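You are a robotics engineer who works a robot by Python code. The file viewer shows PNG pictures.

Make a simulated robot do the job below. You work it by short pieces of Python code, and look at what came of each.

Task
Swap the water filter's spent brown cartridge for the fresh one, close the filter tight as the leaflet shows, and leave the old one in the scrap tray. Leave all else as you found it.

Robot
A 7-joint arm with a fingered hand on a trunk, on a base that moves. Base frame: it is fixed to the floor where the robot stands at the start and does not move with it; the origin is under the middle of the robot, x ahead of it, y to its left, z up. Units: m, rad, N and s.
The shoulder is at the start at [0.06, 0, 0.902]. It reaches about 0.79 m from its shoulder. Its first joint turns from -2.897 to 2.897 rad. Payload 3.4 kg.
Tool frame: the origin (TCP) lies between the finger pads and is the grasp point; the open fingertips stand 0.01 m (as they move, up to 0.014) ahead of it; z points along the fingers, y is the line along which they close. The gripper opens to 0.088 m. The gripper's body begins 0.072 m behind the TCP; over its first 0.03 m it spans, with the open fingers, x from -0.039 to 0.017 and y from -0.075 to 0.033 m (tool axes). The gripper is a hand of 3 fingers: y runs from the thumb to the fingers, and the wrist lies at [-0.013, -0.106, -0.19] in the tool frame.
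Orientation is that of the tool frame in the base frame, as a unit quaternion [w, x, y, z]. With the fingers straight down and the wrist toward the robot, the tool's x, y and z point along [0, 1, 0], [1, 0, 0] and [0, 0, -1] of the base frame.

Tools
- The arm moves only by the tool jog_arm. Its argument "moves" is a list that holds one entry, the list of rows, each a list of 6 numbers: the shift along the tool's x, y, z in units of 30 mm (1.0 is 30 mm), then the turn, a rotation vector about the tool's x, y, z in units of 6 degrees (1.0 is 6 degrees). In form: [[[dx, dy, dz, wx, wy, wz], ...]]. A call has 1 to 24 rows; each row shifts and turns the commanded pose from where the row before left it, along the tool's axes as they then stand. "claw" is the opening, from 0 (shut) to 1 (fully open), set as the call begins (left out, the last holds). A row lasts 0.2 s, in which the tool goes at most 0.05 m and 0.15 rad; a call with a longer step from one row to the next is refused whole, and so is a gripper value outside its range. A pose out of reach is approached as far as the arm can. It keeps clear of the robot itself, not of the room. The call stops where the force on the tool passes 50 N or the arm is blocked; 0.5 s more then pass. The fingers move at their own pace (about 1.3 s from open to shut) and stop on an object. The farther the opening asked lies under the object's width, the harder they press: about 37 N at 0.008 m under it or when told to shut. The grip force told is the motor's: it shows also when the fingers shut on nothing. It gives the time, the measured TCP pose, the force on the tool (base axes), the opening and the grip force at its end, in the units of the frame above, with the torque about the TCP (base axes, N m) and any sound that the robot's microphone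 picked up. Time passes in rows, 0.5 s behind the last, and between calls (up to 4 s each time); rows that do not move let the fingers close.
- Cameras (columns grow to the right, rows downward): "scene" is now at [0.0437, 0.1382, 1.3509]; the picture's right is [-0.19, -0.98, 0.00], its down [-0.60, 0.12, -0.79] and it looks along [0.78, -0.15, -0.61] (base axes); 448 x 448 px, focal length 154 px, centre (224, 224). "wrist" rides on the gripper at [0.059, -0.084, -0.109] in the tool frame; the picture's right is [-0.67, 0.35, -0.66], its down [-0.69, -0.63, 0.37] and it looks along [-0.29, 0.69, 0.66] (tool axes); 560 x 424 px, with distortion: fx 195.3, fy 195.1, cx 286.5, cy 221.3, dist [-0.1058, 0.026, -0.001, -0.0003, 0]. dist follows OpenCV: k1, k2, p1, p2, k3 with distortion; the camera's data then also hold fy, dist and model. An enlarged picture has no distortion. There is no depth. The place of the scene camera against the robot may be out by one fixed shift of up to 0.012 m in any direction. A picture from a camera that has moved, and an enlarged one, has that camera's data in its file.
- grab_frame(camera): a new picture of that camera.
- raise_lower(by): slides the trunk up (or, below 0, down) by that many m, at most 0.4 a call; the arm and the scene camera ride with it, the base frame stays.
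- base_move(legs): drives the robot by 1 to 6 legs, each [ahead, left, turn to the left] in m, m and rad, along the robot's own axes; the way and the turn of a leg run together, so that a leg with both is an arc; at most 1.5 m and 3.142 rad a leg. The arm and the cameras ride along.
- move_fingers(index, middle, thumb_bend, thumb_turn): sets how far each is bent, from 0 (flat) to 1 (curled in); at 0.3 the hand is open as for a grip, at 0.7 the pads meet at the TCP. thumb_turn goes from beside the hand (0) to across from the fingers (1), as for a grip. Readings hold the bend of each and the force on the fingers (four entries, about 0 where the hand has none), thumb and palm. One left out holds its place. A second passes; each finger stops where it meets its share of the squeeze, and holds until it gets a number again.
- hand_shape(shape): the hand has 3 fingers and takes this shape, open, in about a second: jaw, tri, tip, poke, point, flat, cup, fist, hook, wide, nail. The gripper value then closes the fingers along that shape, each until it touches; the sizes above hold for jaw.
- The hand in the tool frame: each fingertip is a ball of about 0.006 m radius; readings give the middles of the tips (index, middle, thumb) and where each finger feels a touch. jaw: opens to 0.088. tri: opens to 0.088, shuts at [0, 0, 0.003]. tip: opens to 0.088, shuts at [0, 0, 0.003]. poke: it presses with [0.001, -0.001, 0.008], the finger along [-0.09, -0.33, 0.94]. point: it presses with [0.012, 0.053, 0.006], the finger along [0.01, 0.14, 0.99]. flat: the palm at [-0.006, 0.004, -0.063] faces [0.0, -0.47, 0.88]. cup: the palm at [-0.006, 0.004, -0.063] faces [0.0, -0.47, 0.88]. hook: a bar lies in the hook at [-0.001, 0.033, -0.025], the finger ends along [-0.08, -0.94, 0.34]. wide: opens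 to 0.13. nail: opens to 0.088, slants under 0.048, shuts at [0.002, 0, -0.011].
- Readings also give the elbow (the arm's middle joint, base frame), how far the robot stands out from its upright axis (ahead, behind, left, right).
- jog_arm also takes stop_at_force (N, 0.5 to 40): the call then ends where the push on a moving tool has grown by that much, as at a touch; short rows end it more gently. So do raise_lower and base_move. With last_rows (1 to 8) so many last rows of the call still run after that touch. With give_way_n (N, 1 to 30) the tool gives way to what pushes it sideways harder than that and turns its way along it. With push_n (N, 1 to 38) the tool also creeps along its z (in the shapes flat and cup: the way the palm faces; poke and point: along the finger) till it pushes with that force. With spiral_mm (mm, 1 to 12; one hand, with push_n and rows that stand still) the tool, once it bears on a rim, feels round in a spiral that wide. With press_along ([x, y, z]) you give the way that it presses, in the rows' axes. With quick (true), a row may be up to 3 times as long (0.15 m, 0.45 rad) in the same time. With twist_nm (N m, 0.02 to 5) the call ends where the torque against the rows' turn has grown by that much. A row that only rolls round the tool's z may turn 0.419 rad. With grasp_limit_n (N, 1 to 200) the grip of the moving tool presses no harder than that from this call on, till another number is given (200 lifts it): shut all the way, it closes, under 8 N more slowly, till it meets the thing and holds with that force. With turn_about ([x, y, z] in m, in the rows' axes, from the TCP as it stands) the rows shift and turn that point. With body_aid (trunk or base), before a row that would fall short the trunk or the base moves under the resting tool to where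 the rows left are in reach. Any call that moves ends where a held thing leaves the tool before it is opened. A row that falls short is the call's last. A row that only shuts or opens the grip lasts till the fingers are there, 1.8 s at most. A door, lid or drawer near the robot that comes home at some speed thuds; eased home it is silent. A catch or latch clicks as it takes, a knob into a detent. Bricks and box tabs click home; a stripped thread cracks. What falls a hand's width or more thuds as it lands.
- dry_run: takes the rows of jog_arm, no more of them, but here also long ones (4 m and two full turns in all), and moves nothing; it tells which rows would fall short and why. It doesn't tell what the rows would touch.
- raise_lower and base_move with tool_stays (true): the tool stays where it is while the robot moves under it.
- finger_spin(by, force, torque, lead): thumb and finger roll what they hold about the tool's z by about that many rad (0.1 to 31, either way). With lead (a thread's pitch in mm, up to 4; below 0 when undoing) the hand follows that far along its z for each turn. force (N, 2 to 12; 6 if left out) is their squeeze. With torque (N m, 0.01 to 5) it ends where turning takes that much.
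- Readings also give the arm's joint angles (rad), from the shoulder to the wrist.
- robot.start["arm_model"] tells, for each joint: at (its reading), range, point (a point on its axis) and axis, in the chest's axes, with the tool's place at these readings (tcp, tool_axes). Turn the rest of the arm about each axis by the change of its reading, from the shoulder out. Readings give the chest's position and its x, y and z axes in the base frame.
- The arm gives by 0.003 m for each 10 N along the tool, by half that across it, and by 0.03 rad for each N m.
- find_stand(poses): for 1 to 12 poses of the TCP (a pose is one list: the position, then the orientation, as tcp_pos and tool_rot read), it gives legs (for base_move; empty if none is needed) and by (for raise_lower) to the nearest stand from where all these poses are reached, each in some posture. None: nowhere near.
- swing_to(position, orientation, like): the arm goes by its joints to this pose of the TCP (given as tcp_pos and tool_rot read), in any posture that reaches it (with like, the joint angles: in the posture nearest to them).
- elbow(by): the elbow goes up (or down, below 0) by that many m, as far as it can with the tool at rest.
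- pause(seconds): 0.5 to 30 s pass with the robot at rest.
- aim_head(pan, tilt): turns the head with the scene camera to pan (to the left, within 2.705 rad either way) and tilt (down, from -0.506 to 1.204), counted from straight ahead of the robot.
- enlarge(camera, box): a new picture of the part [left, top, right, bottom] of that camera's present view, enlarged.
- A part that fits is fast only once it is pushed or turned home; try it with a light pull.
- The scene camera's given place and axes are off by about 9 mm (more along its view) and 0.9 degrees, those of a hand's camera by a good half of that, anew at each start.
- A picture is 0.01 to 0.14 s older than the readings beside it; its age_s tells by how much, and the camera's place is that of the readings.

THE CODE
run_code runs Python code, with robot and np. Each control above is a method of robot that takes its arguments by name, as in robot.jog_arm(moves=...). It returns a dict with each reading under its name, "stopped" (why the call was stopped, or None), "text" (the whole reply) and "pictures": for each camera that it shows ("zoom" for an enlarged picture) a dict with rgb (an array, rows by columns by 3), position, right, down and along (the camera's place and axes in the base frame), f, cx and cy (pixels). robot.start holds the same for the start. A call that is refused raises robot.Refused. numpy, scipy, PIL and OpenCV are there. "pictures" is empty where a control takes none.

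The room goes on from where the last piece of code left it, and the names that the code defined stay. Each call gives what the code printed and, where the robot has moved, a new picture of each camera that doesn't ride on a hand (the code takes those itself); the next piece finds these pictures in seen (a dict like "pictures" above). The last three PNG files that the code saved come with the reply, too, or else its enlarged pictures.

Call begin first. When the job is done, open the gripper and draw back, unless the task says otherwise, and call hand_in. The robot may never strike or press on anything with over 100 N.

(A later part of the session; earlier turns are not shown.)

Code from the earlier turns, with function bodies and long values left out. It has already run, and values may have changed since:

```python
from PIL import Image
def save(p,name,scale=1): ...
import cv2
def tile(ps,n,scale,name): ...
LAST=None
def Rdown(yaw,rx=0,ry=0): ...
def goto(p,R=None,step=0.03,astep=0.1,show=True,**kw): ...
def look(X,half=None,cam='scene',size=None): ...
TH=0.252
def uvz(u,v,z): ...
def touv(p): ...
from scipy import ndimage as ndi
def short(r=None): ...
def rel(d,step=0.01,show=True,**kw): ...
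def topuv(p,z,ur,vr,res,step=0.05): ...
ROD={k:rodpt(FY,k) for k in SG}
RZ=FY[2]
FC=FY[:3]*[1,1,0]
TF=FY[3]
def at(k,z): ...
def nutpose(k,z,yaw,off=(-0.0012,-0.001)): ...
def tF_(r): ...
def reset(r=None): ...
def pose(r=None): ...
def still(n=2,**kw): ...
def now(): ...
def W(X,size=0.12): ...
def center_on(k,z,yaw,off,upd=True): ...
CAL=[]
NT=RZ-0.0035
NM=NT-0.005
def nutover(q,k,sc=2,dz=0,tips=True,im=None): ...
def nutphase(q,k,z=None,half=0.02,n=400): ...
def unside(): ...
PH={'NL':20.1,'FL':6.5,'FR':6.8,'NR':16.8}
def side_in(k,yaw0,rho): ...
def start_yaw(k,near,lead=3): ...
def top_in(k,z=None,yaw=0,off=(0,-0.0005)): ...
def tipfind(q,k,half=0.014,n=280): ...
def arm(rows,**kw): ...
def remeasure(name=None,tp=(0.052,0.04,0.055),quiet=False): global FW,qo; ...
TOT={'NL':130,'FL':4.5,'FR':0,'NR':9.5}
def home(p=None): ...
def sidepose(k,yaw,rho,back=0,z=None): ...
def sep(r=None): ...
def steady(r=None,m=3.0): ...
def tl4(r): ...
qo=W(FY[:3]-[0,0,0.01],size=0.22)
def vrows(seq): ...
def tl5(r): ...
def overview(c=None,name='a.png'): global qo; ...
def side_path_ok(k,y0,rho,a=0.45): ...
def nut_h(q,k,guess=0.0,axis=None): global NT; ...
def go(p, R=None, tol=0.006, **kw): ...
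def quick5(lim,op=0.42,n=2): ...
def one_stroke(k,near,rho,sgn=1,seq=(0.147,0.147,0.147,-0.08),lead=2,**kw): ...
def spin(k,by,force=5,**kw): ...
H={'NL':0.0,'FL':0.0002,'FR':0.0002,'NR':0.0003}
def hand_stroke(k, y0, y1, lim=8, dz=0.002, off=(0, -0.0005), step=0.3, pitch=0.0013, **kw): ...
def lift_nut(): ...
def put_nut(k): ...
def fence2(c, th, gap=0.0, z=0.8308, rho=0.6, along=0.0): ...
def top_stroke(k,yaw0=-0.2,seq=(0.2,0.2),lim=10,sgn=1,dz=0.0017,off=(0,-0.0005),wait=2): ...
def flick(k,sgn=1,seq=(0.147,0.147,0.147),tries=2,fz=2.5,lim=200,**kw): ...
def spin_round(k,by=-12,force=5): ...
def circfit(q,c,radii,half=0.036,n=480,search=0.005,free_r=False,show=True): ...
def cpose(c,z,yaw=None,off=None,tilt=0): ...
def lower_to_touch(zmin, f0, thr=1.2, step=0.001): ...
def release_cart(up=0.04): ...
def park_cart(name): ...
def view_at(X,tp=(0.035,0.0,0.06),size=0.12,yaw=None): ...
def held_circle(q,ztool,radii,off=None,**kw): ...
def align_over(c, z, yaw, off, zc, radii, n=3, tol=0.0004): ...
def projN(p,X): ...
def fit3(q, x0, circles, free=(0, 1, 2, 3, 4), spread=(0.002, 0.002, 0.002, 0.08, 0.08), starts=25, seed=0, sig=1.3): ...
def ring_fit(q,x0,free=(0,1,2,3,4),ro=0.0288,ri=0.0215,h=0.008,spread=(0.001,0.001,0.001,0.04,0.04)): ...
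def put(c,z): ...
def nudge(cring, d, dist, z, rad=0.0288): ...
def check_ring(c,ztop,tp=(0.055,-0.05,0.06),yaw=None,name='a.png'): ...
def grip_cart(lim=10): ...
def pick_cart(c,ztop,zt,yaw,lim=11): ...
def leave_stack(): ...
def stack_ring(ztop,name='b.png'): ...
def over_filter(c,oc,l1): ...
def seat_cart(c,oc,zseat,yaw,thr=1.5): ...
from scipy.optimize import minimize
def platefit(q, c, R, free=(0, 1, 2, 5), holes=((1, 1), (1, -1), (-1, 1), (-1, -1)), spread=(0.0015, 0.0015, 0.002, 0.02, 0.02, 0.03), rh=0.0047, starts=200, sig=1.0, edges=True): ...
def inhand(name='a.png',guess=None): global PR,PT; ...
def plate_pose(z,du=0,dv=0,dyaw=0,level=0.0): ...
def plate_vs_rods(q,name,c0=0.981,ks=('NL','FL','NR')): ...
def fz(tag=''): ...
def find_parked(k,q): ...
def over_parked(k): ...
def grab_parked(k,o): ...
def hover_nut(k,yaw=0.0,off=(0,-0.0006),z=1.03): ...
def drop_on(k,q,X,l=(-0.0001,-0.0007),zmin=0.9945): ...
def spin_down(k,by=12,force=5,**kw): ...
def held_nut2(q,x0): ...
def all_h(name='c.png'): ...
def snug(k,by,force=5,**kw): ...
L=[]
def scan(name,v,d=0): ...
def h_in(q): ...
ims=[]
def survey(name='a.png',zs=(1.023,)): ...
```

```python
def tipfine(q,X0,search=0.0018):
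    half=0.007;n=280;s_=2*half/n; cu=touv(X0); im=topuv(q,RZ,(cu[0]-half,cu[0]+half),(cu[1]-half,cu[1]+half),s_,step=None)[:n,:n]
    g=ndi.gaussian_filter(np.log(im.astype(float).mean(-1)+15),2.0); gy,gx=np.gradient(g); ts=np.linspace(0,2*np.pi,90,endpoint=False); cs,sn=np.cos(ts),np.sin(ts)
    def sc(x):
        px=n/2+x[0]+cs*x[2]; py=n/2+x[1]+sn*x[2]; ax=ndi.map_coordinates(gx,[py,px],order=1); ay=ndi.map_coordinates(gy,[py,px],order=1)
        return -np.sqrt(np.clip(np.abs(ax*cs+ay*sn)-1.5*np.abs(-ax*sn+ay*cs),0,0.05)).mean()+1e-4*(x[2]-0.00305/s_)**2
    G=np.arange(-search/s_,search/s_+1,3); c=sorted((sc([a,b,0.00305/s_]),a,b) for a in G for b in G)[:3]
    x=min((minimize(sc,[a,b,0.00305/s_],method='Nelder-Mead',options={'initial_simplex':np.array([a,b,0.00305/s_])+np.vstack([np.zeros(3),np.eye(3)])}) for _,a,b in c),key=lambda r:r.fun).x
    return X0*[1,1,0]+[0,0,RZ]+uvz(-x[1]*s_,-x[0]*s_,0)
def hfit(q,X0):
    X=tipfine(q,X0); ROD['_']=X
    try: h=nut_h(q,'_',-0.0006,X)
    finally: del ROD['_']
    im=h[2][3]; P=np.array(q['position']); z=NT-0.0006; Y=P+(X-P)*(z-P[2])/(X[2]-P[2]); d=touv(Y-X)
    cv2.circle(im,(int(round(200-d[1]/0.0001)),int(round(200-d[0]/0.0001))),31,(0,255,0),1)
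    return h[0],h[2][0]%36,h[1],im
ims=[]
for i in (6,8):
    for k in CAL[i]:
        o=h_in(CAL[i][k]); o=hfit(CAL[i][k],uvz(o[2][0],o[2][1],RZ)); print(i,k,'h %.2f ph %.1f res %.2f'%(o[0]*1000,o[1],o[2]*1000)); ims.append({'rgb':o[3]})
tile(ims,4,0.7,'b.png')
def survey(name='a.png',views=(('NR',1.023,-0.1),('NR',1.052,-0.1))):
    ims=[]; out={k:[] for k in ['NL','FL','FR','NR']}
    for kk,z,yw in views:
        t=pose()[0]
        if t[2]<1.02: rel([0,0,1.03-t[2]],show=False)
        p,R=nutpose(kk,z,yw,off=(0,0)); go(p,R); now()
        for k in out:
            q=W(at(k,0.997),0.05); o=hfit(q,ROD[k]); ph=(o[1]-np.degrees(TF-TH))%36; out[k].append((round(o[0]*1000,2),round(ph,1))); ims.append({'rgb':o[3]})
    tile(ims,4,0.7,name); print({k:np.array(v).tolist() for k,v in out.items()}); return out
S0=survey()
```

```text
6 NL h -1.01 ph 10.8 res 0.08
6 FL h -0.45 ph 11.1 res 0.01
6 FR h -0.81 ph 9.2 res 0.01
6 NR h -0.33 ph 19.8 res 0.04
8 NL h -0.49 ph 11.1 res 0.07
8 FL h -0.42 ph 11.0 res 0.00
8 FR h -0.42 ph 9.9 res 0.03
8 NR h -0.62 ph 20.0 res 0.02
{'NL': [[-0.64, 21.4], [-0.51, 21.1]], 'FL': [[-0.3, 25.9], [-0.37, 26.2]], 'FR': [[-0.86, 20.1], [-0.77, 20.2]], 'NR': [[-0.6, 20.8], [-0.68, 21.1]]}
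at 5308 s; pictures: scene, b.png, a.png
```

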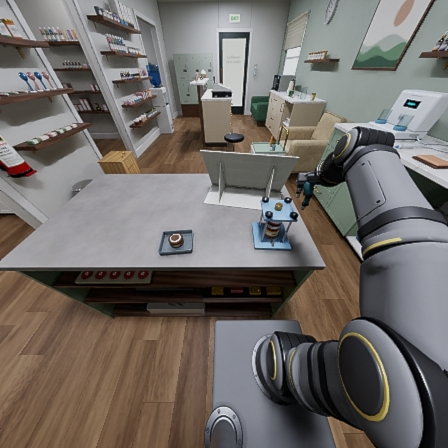

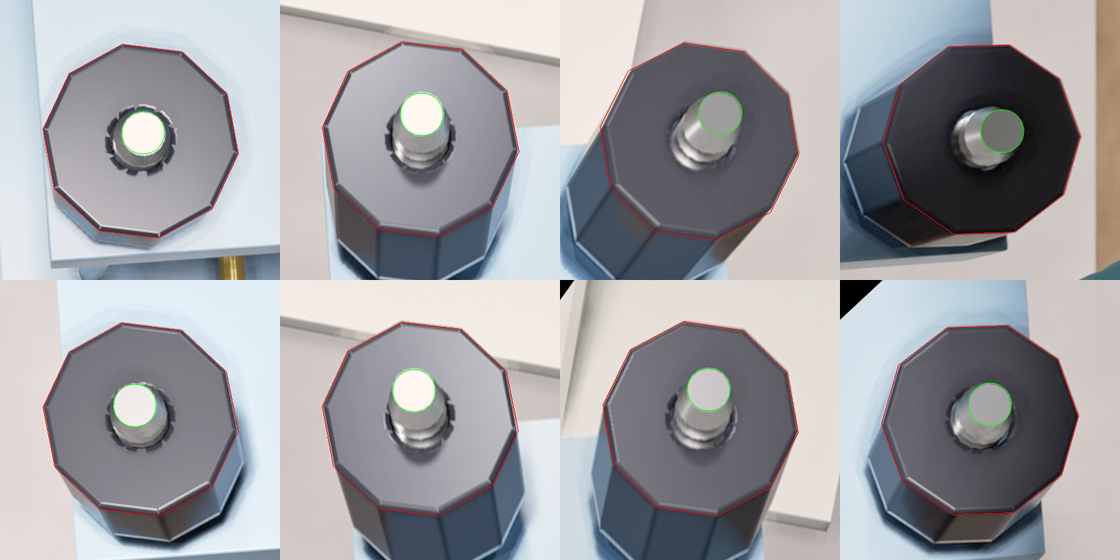

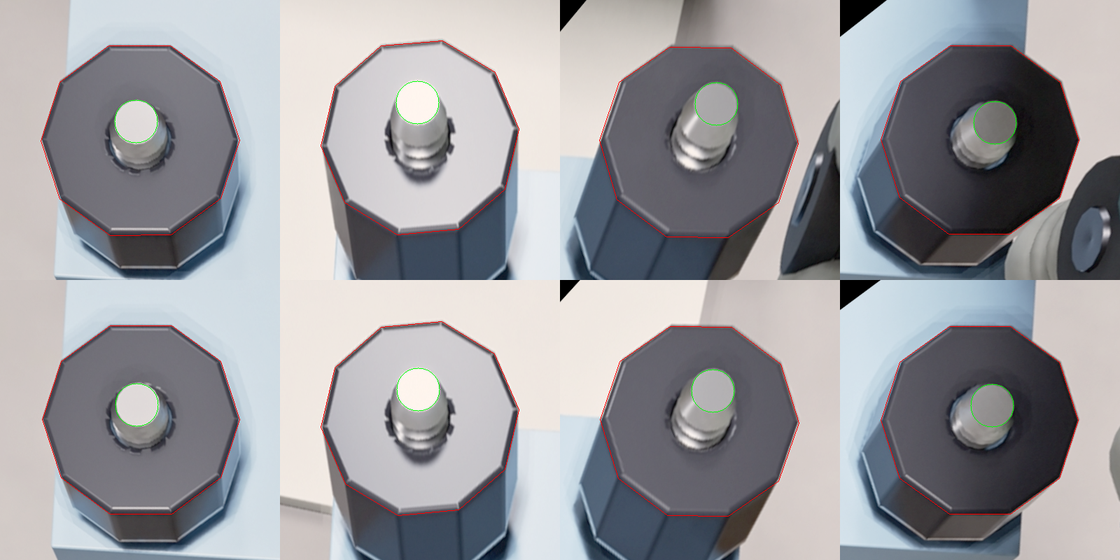

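```python
for k in S0: PH[k]=float(np.mean([x[1] for x in S0[k]])); H[k]=-0.0005; TOT[k]=0
def cw_stroke(k,near=8,seq=(0.1,0.1,0.1),lim=26,lead=1,dz=0.0017,tw=0.45,tries=2):
    y0=start_yaw(k,near,-lead); t=pose()[0]; print(k,'yaw',np.degrees(y0).round(1))
    if np.linalg.norm((t-ROD[k])[:2])>0.005 or t[2]>1.0:
        if t[2]<1.02: rel([0,0,1.03-t[2]],show=False)
        top_in(k,z=NM+H[k]+dz,yaw=y0)
    else: center_on(k,NM+H[k]+dz,y0,(0,-0.0005))
    res=flick(k,sgn=-1,seq=seq,lim=lim,tries=tries,twist_nm=tw); print(res); now(); reset(LAST)
    if res is None: return None
    q=W(at(k,NM),0.06); X=tipfine(q,ROD[k],0.003); ROD['_']=X; o=nutphase(q,'_',z=NT-0.0006); del ROD['_']
    ph=(o[0]-np.degrees(TF-TH))%36; d=(PH[k]-ph+8)%36-8; PH[k]=ph; TOT[k]+=d
    print('== %s turned %.1f total %.1f'%(k,d,TOT[k]),'rod off',(touv(X-ROD[k])*1000).round(1)[:2]); Image.fromarray(o[3]).save('b.png'); Image.fromarray(nutover(q,k,1.0)).save('a.png'); return d
cw_stroke('NR')
```

```text
NR yaw -1.1
  rod in tool [-1.  -0.5 -7.4] z 0.9918 vs model [ 0.2 -0.7]
  rod in tool [-0.5  0.2 -7.4] z 0.9918 vs model [ 0.9 -0.8]
  rod in tool [ 0.2 -0.4 -7.7] z 0.9915 vs model [ 0.8 -0.4]
Ft [-0.4  0.4  0.1] Mz 0.0 grip 6.0 [7.3, 0.0, 6.4] tips [[1.0, 14.0, 4.0], [0.0, -17.0, 2.0]] touch [[1.0, 13.0, 2.0], [1.0, -14.0, 2.0]]  
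  retry [-0.4  0.4  0.1]
Ft [-0.   0.8 -0.1] Mz -0.03 grip 7.5 [7.5, 0.0, 5.4] tips [[0.0, 17.0, 4.0], [-0.0, -19.0, 2.0]] touch [[1.0, 14.0, 4.0], [-0.0, -14.0, 2.0]]  
Ft [-0.5  2.  -0.5] Mz 0.02 grip 26.1 [24.7, 0.0, 22.4] tips [[-0.0, 16.0, 3.0], [-1.0, -17.0, 2.0]] touch [[1.0, 14.0, 3.0], [-1.0, -14.0, 2.0]]  
Ft [ 2.8  0.2 -0.6] Mz 0.05 grip 26.4 [25.4, 0.1, 24.8] tips [[1.0, 16.0, 5.0], [-2.0, -17.0, 2.0]] touch [[1.0, 13.0, 4.0], [-2.0, -14.0, 2.0]]  
Ft [ 0.3  0.  -0.2] Mz 0.0 grip 0.1 [0.0, 0.1, 0.0] tips [[0.0, 28.0, 2.0], [-1.0, -29.0, 3.0]] touch []  
True
== NR turned -0.0 total -0.0 rod off [ 0.8 -1. ]
at 5328 s; pictures: scene, b.png, a.png
```

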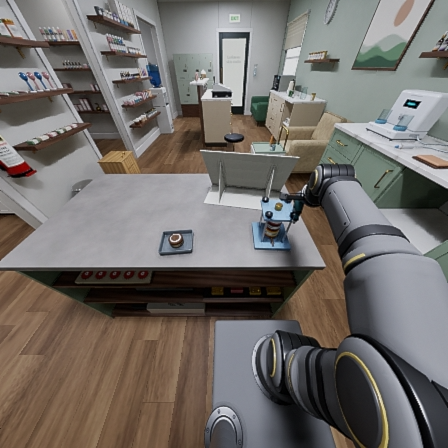

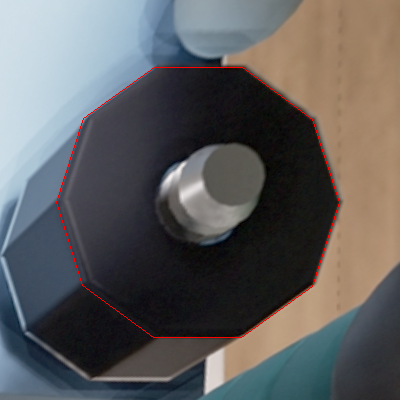

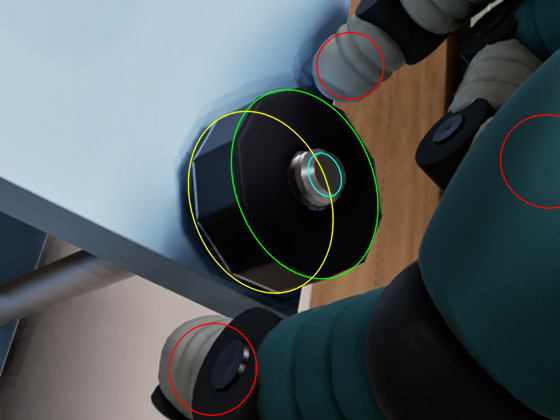

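```python
cw_stroke('NR',seq=(0.147,0.147,0.147,-0.05),lim=26,tw=0.3,tries=3)
```

```text
NR yaw -1.1
  rod in tool [-0.4 -0.5 -7.4] z 0.9917 vs model [ 0.1 -0. ]
Ft [-0.1 -0.4 -0.2] Mz 0.01 grip 7.1 [5.2, 0.0, 5.9] tips [[0.0, 18.0, 3.0], [-0.0, -18.0, 2.0]] touch [[-0.0, 14.0, 3.0], [-1.0, -14.0, 1.0]]  
Ft [ 1.2 -1.1  0. ] Mz 0.0 grip 11.3 [9.1, 0.0, 10.1] tips [[1.0, 17.0, 4.0], [-0.0, -18.0, 2.0]] touch [[0.0, 14.0, 3.0], [0.0, -15.0, 3.0]]  
  retry [ 1.2 -1.1  0. ]
Ft [-0.1  0.2 -0. ] Mz -0.05 grip 7.0 [8.4, 0.1, 5.4] tips [[0.0, 14.0, 3.0], [2.0, -16.0, 3.0]] touch [[-0.0, 13.0, 3.0], [-0.0, -14.0, 3.0]]  
  retry [-0.1  0.2 -0. ]
Ft [ 0.   0.  -0.3] Mz -0.01 grip 7.4 [5.6, 0.1, 5.5] tips [[0.0, 17.0, 3.0], [-0.0, -17.0, 2.0]] touch [[0.0, 14.0, 4.0], [-0.0, -14.0, 2.0]]  
Ft [ 1.1 -0.1 -0.4] Mz 0.01 grip 11.9 [12.0, 0.0, 11.8] tips [[1.0, 17.0, 3.0], [-0.0, -18.0, 2.0]] touch [[0.0, 14.0, 3.0], [-1.0, -14.0, 3.0]]  
  retry [ 1.1 -0.1 -0.4]
False
== NR turned -3.0 total -3.0 rod off [-0.6 -0.5]
at 5352 s; pictures: scene, b.png, a.png
```

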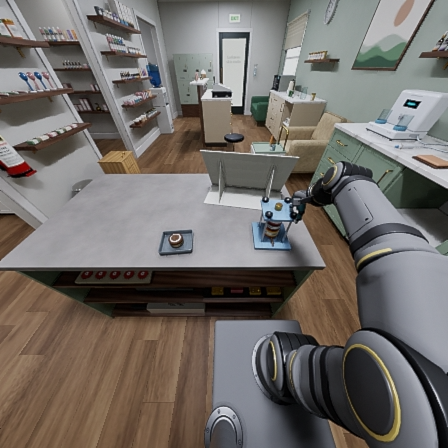

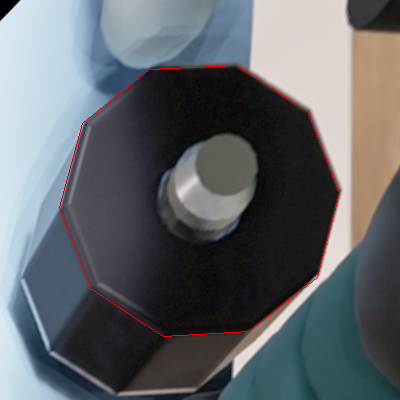

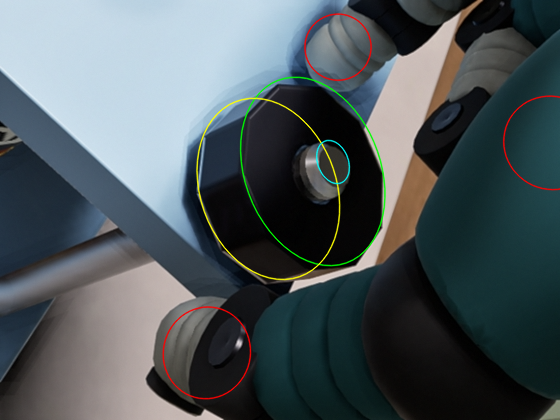

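```python
def cw_flick(seq,lim,tw,tries=3):
    for tr in range(tries):
        still(1,claw=0.39)
        r=still(2,claw=0.0,grasp_limit_n=8); f=tF_(r)
        ok=steady(m=1.5) and sep()>0.0328 and np.linalg.norm(f)<3
        if not ok: tl4(r)
        n=0
        while ok and min(LAST['finger forces'][0],LAST['finger forces'][4])<0.75*min(lim,36):
            r=still(1,claw=0.0,grasp_limit_n=lim); f=tF_(r); n+=1
            ok=sep()>0.0312 and np.linalg.norm(f)<5.5 and n<6
            if not ok: tl4(r)
        if sep()<0.02: print('SLIPPED OFF'); still(3,claw=0.02,grasp_limit_n=2); return None
        if ok:
            tl4(r); kw={'twist_nm':tw} if tw else {}
            r=arm([[0,0,0,0,0,float(a/np.radians(6))] for a in seq],**kw); tl5(r)
            if sep()<0.02: print('SLIPPED OFF'); still(3,claw=0.02,grasp_limit_n=2); return None
            still(4,claw=0.5); return True
        still(3,claw=0.5); print('  retry'); robot.pause(seconds=1.0)
    return False
def cw_stroke(k,near=8,seq=(0.2,0.2),lim=26,lead=1,dz=0.0017,tw=0.45,tries=3):
    y0=start_yaw(k,near,-lead); t=pose()[0]; print(k,'yaw',np.degrees(y0).round(1))
    if np.linalg.norm((t-ROD[k])[:2])>0.005 or t[2]>1.0:
        if t[2]<1.02: rel([0,0,1.03-t[2]],show=False)
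        top_in(k,z=NM+H[k]+dz,yaw=y0)
    else: center_on(k,NM+H[k]+dz,y0,(0,-0.0005))
    res=cw_flick(seq,lim,tw,tries); print(res); now(); reset(LAST)
    if res is None: return None
    q=W(at(k,NM),0.06); X=tipfine(q,ROD[k],0.003); ROD['_']=X; o=nutphase(q,'_',z=NT-0.0006); del ROD['_']
    ph=(o[0]-np.degrees(TF-TH))%36; d=(PH[k]-ph+10)%36-10; PH[k]=ph; TOT[k]+=d
    print('== %s turned %.1f total %.1f phase %.1f'%(k,d,TOT[k],ph),'rod off',(touv(X-ROD[k])*1000).round(1)[:2]); Image.fromarray(o[3]).save('b.png'); Image.fromarray(nutover(q,k,1.0)).save('a.png'); return d
cw_stroke('NR',seq=(0.2,0.2),lim=26,tw=0.33)
```

```text
NR yaw 1.9
  rod in tool [-0.4 -1.2 -7.9] z 0.9913 vs model [ 0.1 -0.7]
  rod in tool [-0.8 -0.8 -7.3] z 0.9918 vs model [-0.  -1.4]
  rod in tool [ 0.1 -1.4 -7.7] z 0.9914 vs model [-0.2 -1.1]
  rod in tool [ 0.3 -0.6 -7.4] z 0.9917 vs model [ 0.1 -0.5]
Ft [-2.1  0.2 -0.2] Mz -0.03 grip 26.2 [23.4, 0.1, 22.4] tips [[-0.0, 16.0, 3.0], [-2.0, -17.0, 2.0]] touch [[1.0, 14.0, 3.0], [0.0, -14.0, 2.0]]  
yaw -0.37 Ft [ 1.7  1.2 -0.7] Mz 0.15 g 25.8 [25.5, 0.0, 25.3] tips [[2, 16, 2], [-6, -2, -49], [-5, -16, 0]] touch [[2, 13, 3], [-4, -12, 0]]  
True
== NR turned 3.1 total 0.1 phase 20.9 rod off [-0.3 -0.9]
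at 5363 s; pictures: scene, b.png, a.png
```

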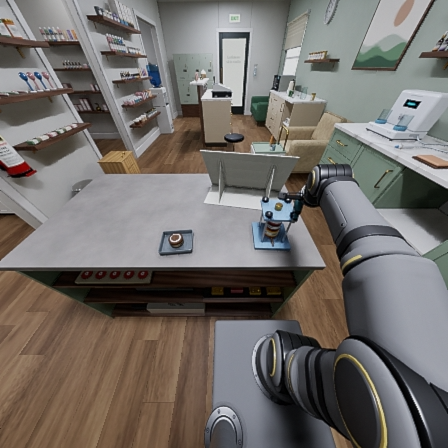

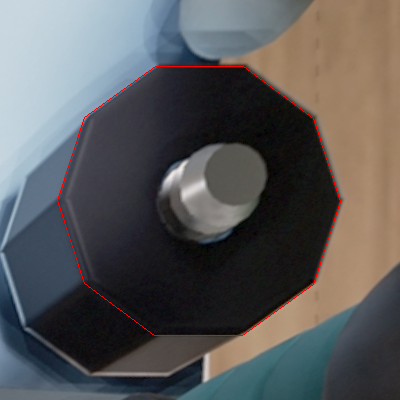

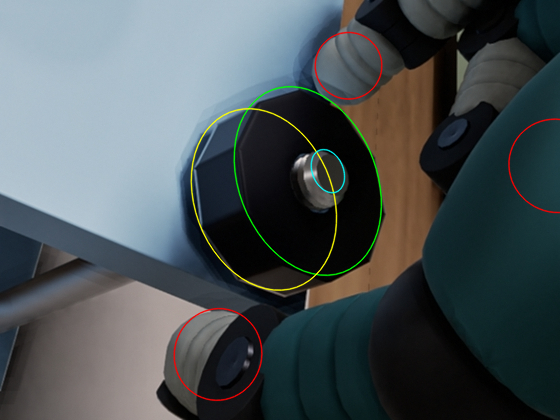

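```python
rel([0,0,0.05],show=False); home(); remeasure(quiet=True)
for k in ['NR','FR']:
    for near in (-25,10,45):
        y0=start_yaw(k,near,-2); print(k,round(np.degrees(y0)),end=' '); side_path_ok(k,y0,1.33,a=-0.45)
for near in (-100,-65):
    y0=start_yaw('NL',near,-2); print('NL',round(np.degrees(y0)),end=' '); side_path_ok('NL',y0,1.33,a=-0.45)
for k in ['NL','FL']:
    for near in (-20,15):
        y0=start_yaw(k,near,-2); print(k,'left',round(np.degrees(y0)),end=' '); side_path_ok(k,y0,-1.33,a=-0.45)
```

```text
home [0.037, -0.234, 0.157, 1.642, -0.051, 1.087, 0.14] None
resid mm 0.1 shift [-0.0003 -0.0002] -0.002 filter [ 0.6949 -0.1805  0.9991] 0.19764161828615592
NR -38 10 would fall short: row 10 (row 10: the arm would meet the robot's body; short by 0.001 m and 0.244 rad; the last pose is in reach with the trunk moved by -0.15 m; with body_aid the robot looks for a place from which the rows are in reach)
NR -2 10 every row is in reach
NR 34 10 would fall short: row 6 (row 6: joint 6 at its end (1 is at the shoulder); short by 0.002 m and 0.244 rad; another posture of the arm reaches the last pose; with body_aid the robot looks for a place from which the rows are in reach)
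FR -39 10 every row is in reach
FR -3 10 every row is in reach
FR 33 10 would fall short: row 3, 4, 5, 6, 7, 8 (row 3: the arm is stretched; short by 0.002 m and 0.192 rad; another posture of the arm reaches the last pose; with body_aid the robot looks for a place from which the rows are in reach)
NL -110 13 would fall short: row 8, 9, 10, 11, 12, 13 (row 8: the arm would meet the robot's body; short by 0.0 m and 0.052 rad; another posture of the arm reaches the last pose; with body_aid the robot looks for a place from which the rows are in reach)
NL -74 11 would fall short: row 6, 7, 8, 9, 10, 11 (row 6: joint 4 at its end (1 is at the shoulder); short by 0.001 m and 0.105 rad; another posture of the arm reaches the last pose; with body_aid the robot looks for a place from which the rows are in reach)
NL left -38 10 every row is in reach
NL left -2 10 every row is in reach
FL left -33 10 would fall short: row 5, 6, 7, 10 (row 5: the arm is stretched; short by 0.002 m and 0.314 rad; no clear posture reaches the last pose from here; it does with the base 0.1 m ahead and 0.0 to the left; it does with the tool turned by [0.209, -0.314, 0.367] rad about the base axes; with body_aid the robot looks for a place from which the rows are in reach)
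FL left 3 10 every row is in reach
at 5373 s; pictures: scene, 5516_zoom.png
```

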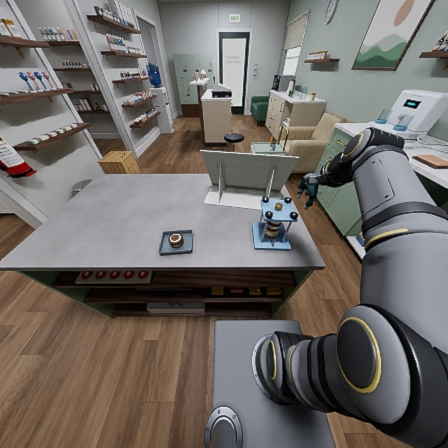

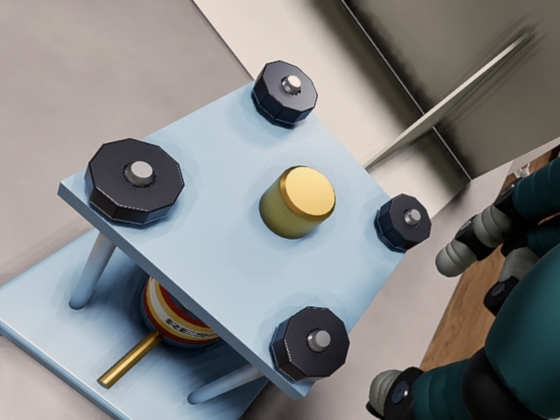

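```python
y0=start_yaw('NR',0,-2); q0=side_in('NR',y0,1.33); Image.fromarray(nutover(q0,'NR',1.6,dz=-0.0005)).save('a.png')
X=tipfine(q0,ROD['NR'],0.003); print((touv(X-ROD['NR'])*1000).round(1)); z=look(ROD['NR'],size=0.15); save(z,'b.png',1.6)
```

```text
t5386 uvz [ 0.6509 -0.2226  0.991 ] rot [-0.026  1.33   0.033] F [0.0, -0.9, 0.2] M [0.02, 0.0, -0.02] gap 0.0443 grip 0.1 ff [0.0, 0.1, 0.0, 0.0, 0.1, 0.0]
   >> mean force: [-0.06, 0.08, 0.34]
[0.7 1.2 0. ]
at 5387 s; pictures: scene, a.png, b.png
```

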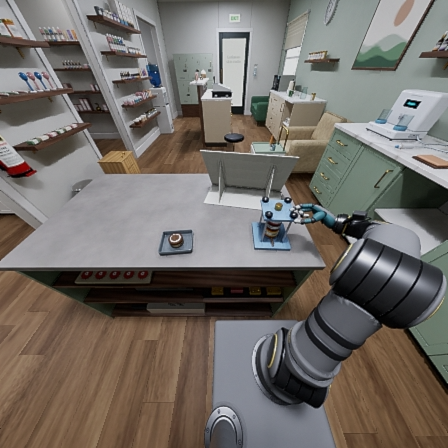

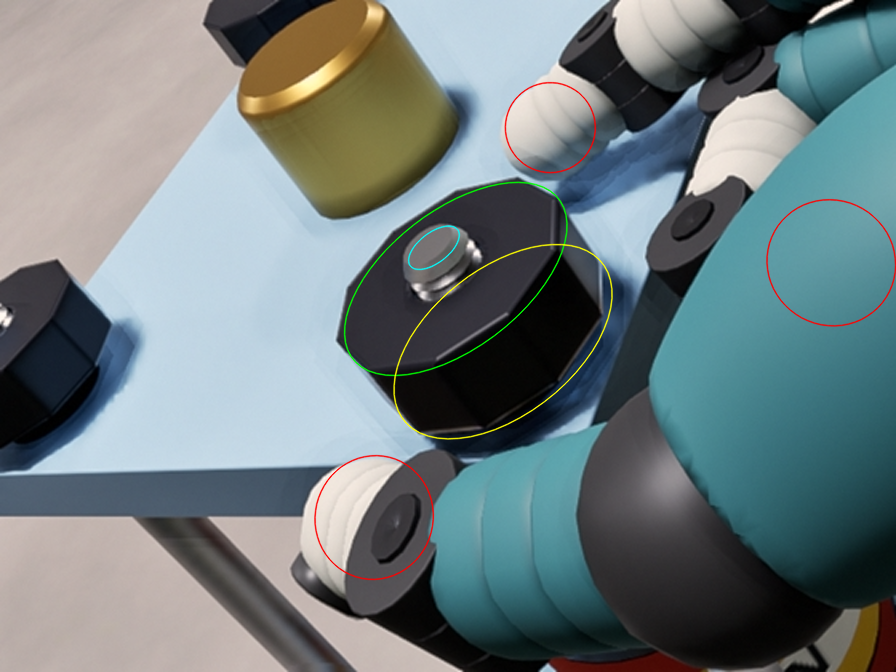

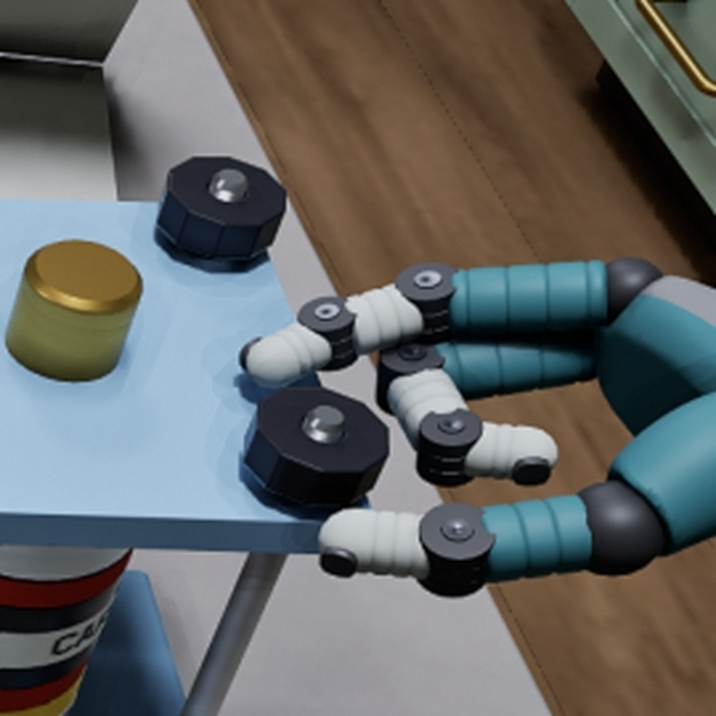

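```python
def side_flick(seq,lim,tw,tries=3,sgn=-1,fz=2.5):
    for tr in range(tries):
        still(1,claw=0.39)
        r=still(2,claw=0.0,grasp_limit_n=8); f=tF_(r)
        ok=steady(m=1.5) and sep()>0.0328 and np.linalg.norm(f)<3
        if not ok: tl4(r)
        n=0
        while ok and min(LAST['finger forces'][0],LAST['finger forces'][4])<0.72*min(lim,36):
            r=still(1,claw=0.0,grasp_limit_n=lim); f=tF_(r); n+=1
            ok=sep()>0.031 and np.linalg.norm(f)<5.5 and n<6 and -fz-1<f[2]<4.6
            if not ok: tl4(r)
        if sep()<0.02: print('SLIPPED OFF'); still(3,claw=0.02,grasp_limit_n=2); return None
        if ok:
            tl4(r); kw={'twist_nm':tw} if tw else {}
            rows=vrows([sgn*a for a in seq]); rows[0][2]=float(np.clip(f[2]*0.0003,-0.001,0.0013)/0.03)
            r=arm(rows,turn_about=[0,-0.0005,0.002],**kw); tl5(r)
            if sep()<0.02: print('SLIPPED OFF'); still(3,claw=0.02,grasp_limit_n=2); return None
            still(5,claw=0.5); return True
        still(3,claw=0.5); print('  retry')
        if np.linalg.norm(f)>7: return False
        d=np.array([0,np.clip(f[1]*0.0002,-0.0005,0.0005),np.clip(f[2]*0.0001,-0.0004,0.0004)])
        Rm=pose()[1]; rel(Rm.apply([0,0,-0.004]),show=False); rel(Rm.apply(d+[0,0,0.004]),show=False); now()
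    return False
def side_phase(k):
    now(); q=W(at(k,NM),0.06); X=tipfine(q,ROD[k],0.003); ROD['_']=X; o=nutphase(q,'_',z=NT-0.0006); del ROD['_']
    print('phase seen %.1f'%((o[0]-np.degrees(TF-TH))%36),'rod off',(touv(X-ROD[k])*1000).round(1)[:2]); Image.fromarray(o[3]).save('b.png'); Image.fromarray(nutover(q,k,1.0)).save('a.png')
side_phase('NR')
res=side_flick((0.147,0.147,0.147,-0.05),26,0.5); print(res); side_phase('NR')
```

```text
phase seen 21.1 rod off [0.6 1.1]
Ft [0.8 0.3 3.1] Mz -0.01 grip 26.1 [23.6, 0.0, 23.0] tips [[1.0, 16.0, 3.0], [0.0, -17.0, 3.0]] touch [[-1.0, 14.0, 1.0], [-0.0, -14.0, 2.0]]  
yaw -0.36 Ft [ 0.3 -2.4 -0.3] Mz 0.32 g 26.2 [24.9, 0.1, 28.3] tips [[1, 17, 3], [-8, -2, -49], [-2, -16, 2]] touch [[0, 14, 3], [-2, -13, 2]]  
True
phase seen 21.4 rod off [-0.6 -0.3]
at 5394 s; pictures: scene, b.png, a.png
```

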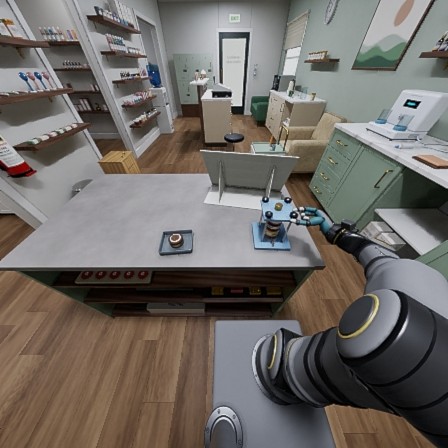

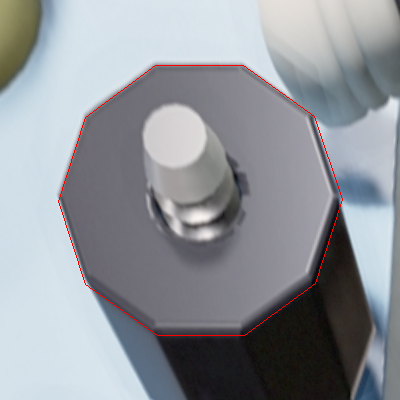

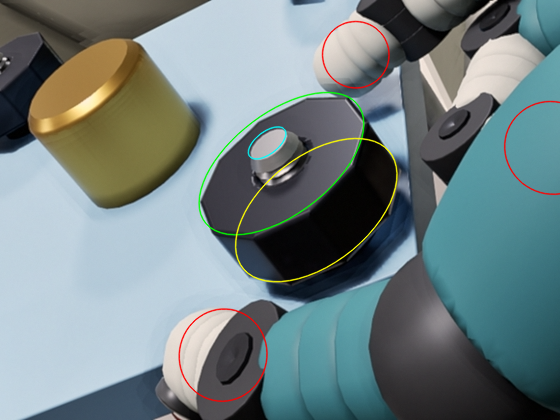

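```python
def side_again(k,near,rho,lead=-2):
    y0=start_yaw(k,near,lead); p,R=sidepose(k,y0,rho,back=0.006); goto(p,R,show=False); now()
    p,R=sidepose(k,y0,rho); goto(p,R,step=0.003,show=False); now(); goto(p,R,show=False); now(); print('yaw',np.degrees(y0).round(1))
side_again('NR',0,1.33)
res=side_flick((0.147,0.147,0.147,-0.05),200,0.55); print(res); side_phase('NR')
```

```text
yaw -2.2
Ft [ 1.2 -1.9  3.6] Mz 0.01 grip 37.2 [31.4, 0.1, 33.6] tips [[0.0, 15.0, 3.0], [-0.0, -16.0, 2.0]] touch [[0.0, 13.0, 2.0], [0.0, -14.0, 2.0]]  
yaw -0.36 Ft [ 5.3 -0.2 13. ] Mz 0.08 g 37.0 [30.6, 0.0, 29.1] tips [[1, 14, 2], [-8, -1, -50], [-1, -12, 0]] touch [[1, 13, 0], [1, -12, -3]]  
True
phase seen 17.8 rod off [-0.7 -2.2]
at 5408 s; pictures: scene, b.png, a.png
```

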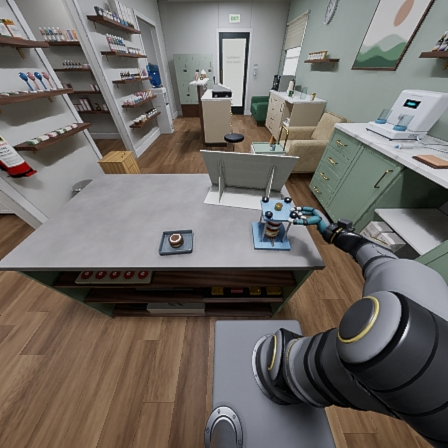

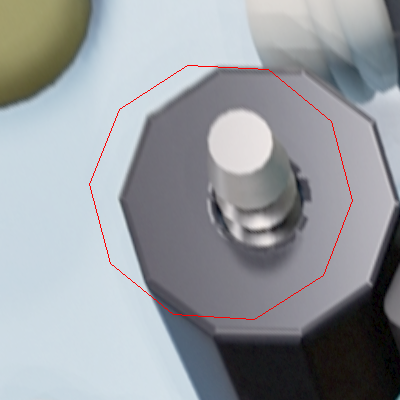

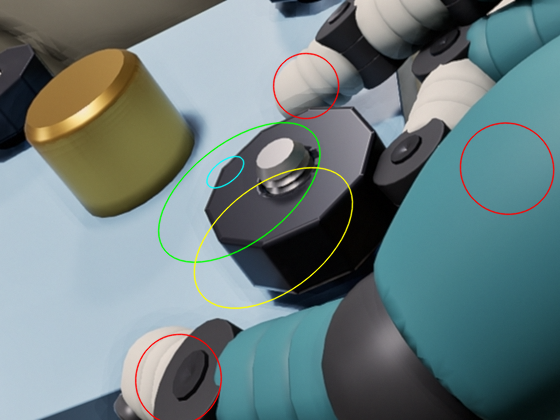

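```python
short(); unside(); overview(); save(qo,'b.png',1.2)
```

```text
t5408 uvz [ 0.6505 -0.2215  0.9912] rot [-0.286  1.308  0.363] F [-0.9, -2.9, 0.5] M [-0.03, 0.01, -0.02] gap 0.0439 grip 0.0 ff [0.0, 2.3, 0.0, 0.0, 0.1, 0.0]
   >> mean force: [-0.9, -2.28, 0.31]
   >> touch: [-, [-0.0062, 0.0019, -0.0203], -]
at 5417 s; pictures: scene, a.png, b.png
```

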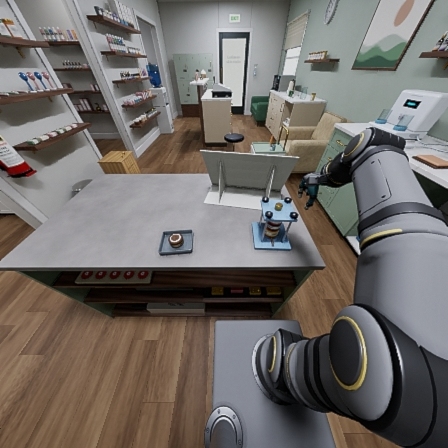

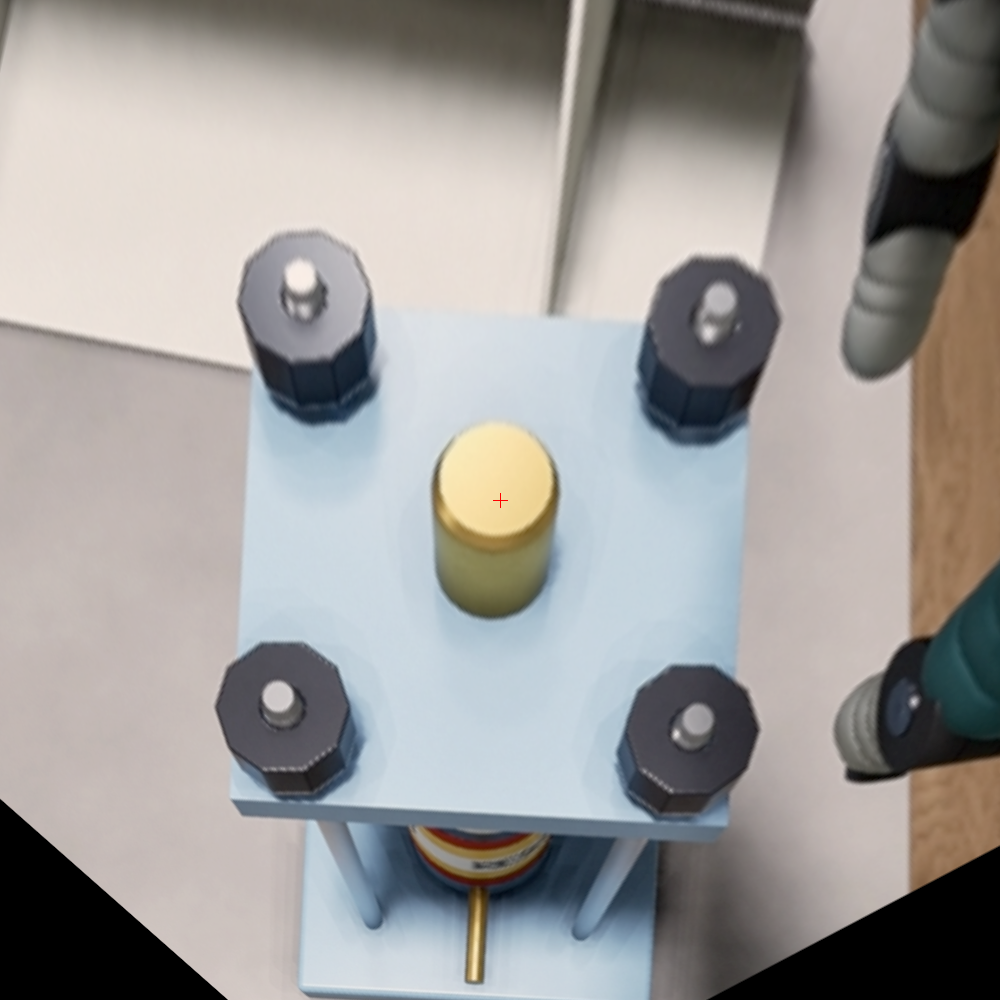

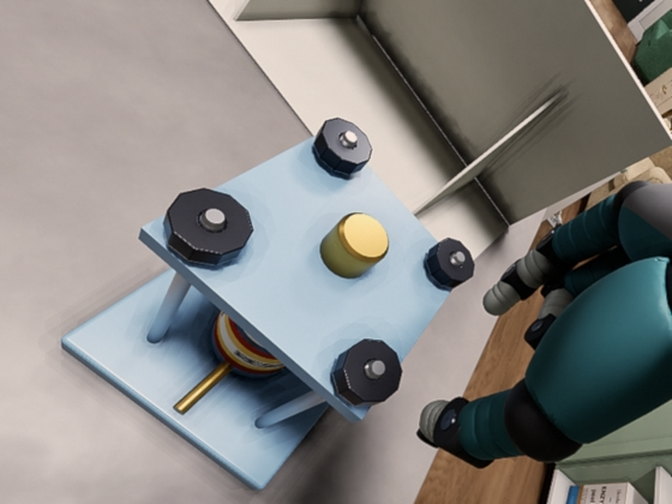

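```python
remeasure(quiet=True); S1=survey(views=(('NR',1.052,-0.1),))
```

```text
resid mm 0.13 shift [0.0002 0.0005] 0.001 filter [ 0.6949 -0.1804  0.9991] 0.19777372184761155
{'NL': [[-0.39, 21.9]], 'FL': [[-0.5, 26.6]], 'FR': [[-0.96, 20.7]], 'NR': [[-0.78, 21.1]]}
at 5422 s; pictures: scene, a.png
```

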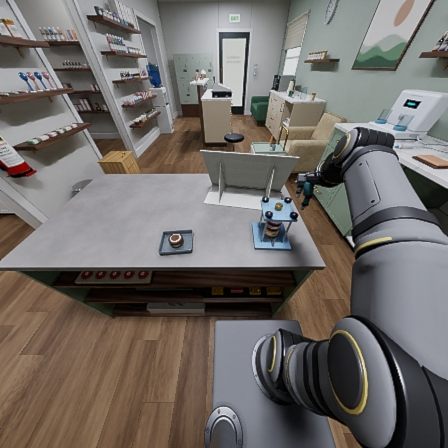

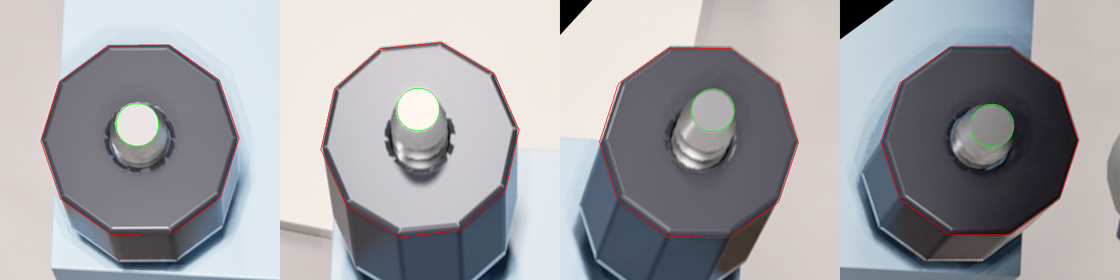

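```python
for k in S1: PH[k]=S1[k][0][1]
def side_go(k,near,rho,lim=26,tw=0.45,seq=(0.147,0.147,0.147,-0.05),lead=-2,tries=3):
    y0=start_yaw(k,near,lead); print(k,'yaw',np.degrees(y0).round(1))
    if not side_path_ok(k,y0,rho,a=-0.45): return
    q0=side_in(k,y0,rho); Image.fromarray(nutover(q0,k,1.0,dz=-0.0005)).save('c.png')
    res=side_flick(seq,lim,tw,tries); print(res); now(); tl5(LAST)
    if rho>0: side_phase(k)
    else: Image.fromarray(nutover(W(at(k,NM),0.07),k,1.0,dz=-0.0005)).save('a.png')
    return res
home(); side_go('FR',0,1.33)
```

```text
home [0.122, -0.239, 0.225, 1.641, -0.023, 1.087, 0.122] None
FR yaw -2.4
11 every row is in reach
t5440 uvz [ 0.7349 -0.2271  0.9913] rot [-0.027  1.33   0.036] F [0.2, -0.7, 0.0] M [0.01, 0.0, 0.0] gap 0.0441 grip 0.1 ff [0.1, 0.0, 0.1, 0.0, 0.0, 0.0]
   >> mean force: [0.01, -0.47, 0.14]
Ft [0.2 0.6 0.3] Mz -0.05 grip 25.7 [24.7, 0.1, 23.6] tips [[0.0, 16.0, 2.0], [0.0, -17.0, 3.0]] touch [[0.0, 13.0, 4.0], [-0.0, -14.0, 2.0]]  
yaw -0.37 Ft [ 2.2 -1.2  0.1] Mz 0.44 g 26.0 [29.8, 0.1, 30.8] tips [[0, 17, 4], [-7, -2, -49], [-1, -15, 1]] touch [[0, 15, 4], [-2, -12, 1]] stopped in row 4: the torque grew by the amount asked; the commanded pose is now the measured one 
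True
yaw -0.37 Ft [-0.4 -0.1  0.2] Mz -0.02 g 0.0 [0.2, 0.1, 0.1] tips [[1, 28, 3], [-7, -3, -40], [0, -29, 2]] touch []  
phase seen 21.1 rod off [-0.8  0.5]
at 5449 s; pictures: scene, c.png, b.png, a.png
```

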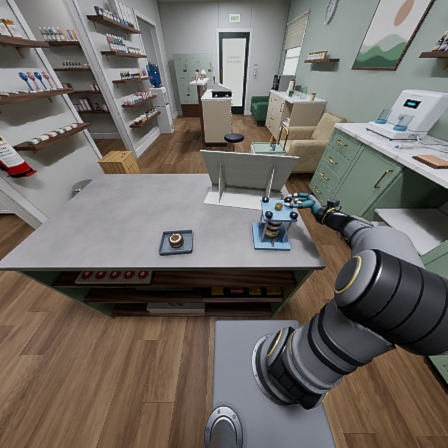

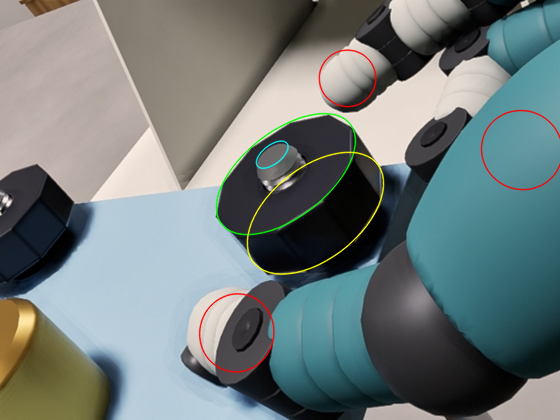

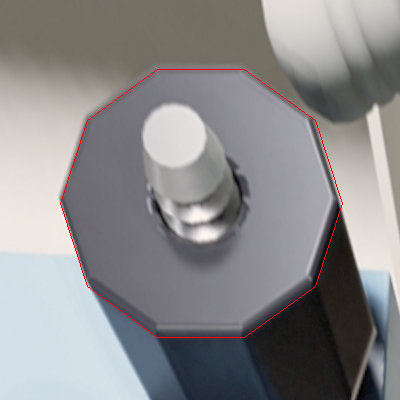

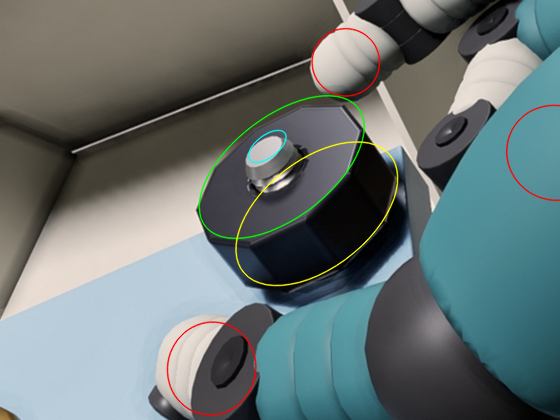

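```python
unside(); home(); side_go('NL',0,-1.33)
```

```text
home [0.115, -0.232, 0.222, 1.635, -0.026, 1.096, 0.122] None
NL yaw -1.2
10 every row is in reach
t5474 uvz [ 0.6558 -0.1338  0.992 ] rot [ 0.014 -1.33   0.018] F [0.3, 0.0, -0.9] M [0.0, 0.02, -0.02] gap 0.0443 grip 0.1 ff [0.0, 0.1, 0.1, 0.0, 0.1, 0.0]
   >> mean force: [0.54, 0.0, 0.21]
Ft [-0.4 -0.8  0.8] Mz 0.05 grip 26.8 [23.8, 0.1, 25.6] tips [[1.0, 16.0, 3.0], [0.0, -17.0, 2.0]] touch [[1.0, 14.0, 3.0], [-1.0, -14.0, 2.0]]  
yaw -0.35 Ft [-2.8  0.1  6.3] Mz 0.29 g 25.9 [23.2, 0.1, 26.3] tips [[1, 15, 3], [-7, -1, -49], [-1, -17, 3]] touch [[1, 13, 2], [-1, -14, 1]]  
True
yaw -0.35 Ft [ 0.1 -0.4 -0. ] Mz 0.0 g 0.0 [0.0, 0.0, 0.1] tips [[0, 28, 3], [-7, -3, -40], [0, -28, 2]] touch []
at 5482 s; pictures: scene, c.png, a.png
```

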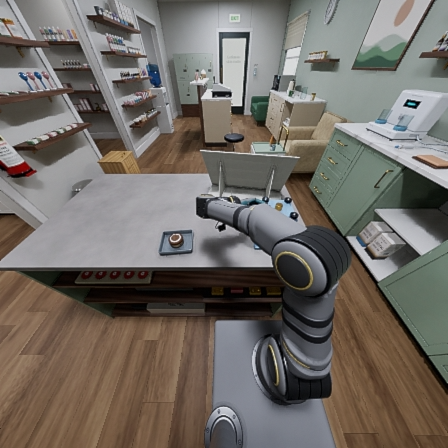

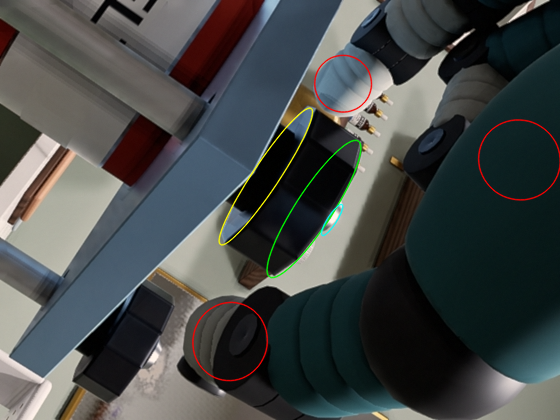

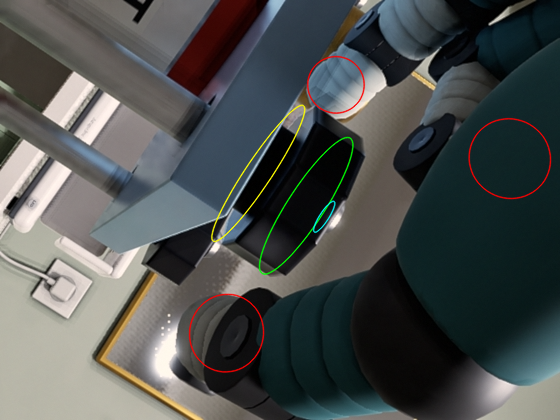

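```python
t,R=pose(); rel(R.apply([0,0,-0.05]),step=0.02,show=False); now()
qs=W(FC+[0,0,0.965],0.09); save(qs,'b.png',1.8)
rel([0,0,0.04],step=0.02,show=False); goto(pose()[0],Rdown(TH),show=False); now()
remeasure(quiet=True); S2=survey(views=(('NR',1.052,-0.1),))
```

```text
resid mm 0.21 shift [-0.0001 -0.0004] 0.001 filter [ 0.6949 -0.1805  0.9991] 0.1979841042106336
{'NL': [[-0.47, 18.8]], 'FL': [[-0.49, 26.7]], 'FR': [[-0.86, 20.4]], 'NR': [[-0.72, 21.0]]}
at 5495 s; pictures: scene, b.png, a.png
```

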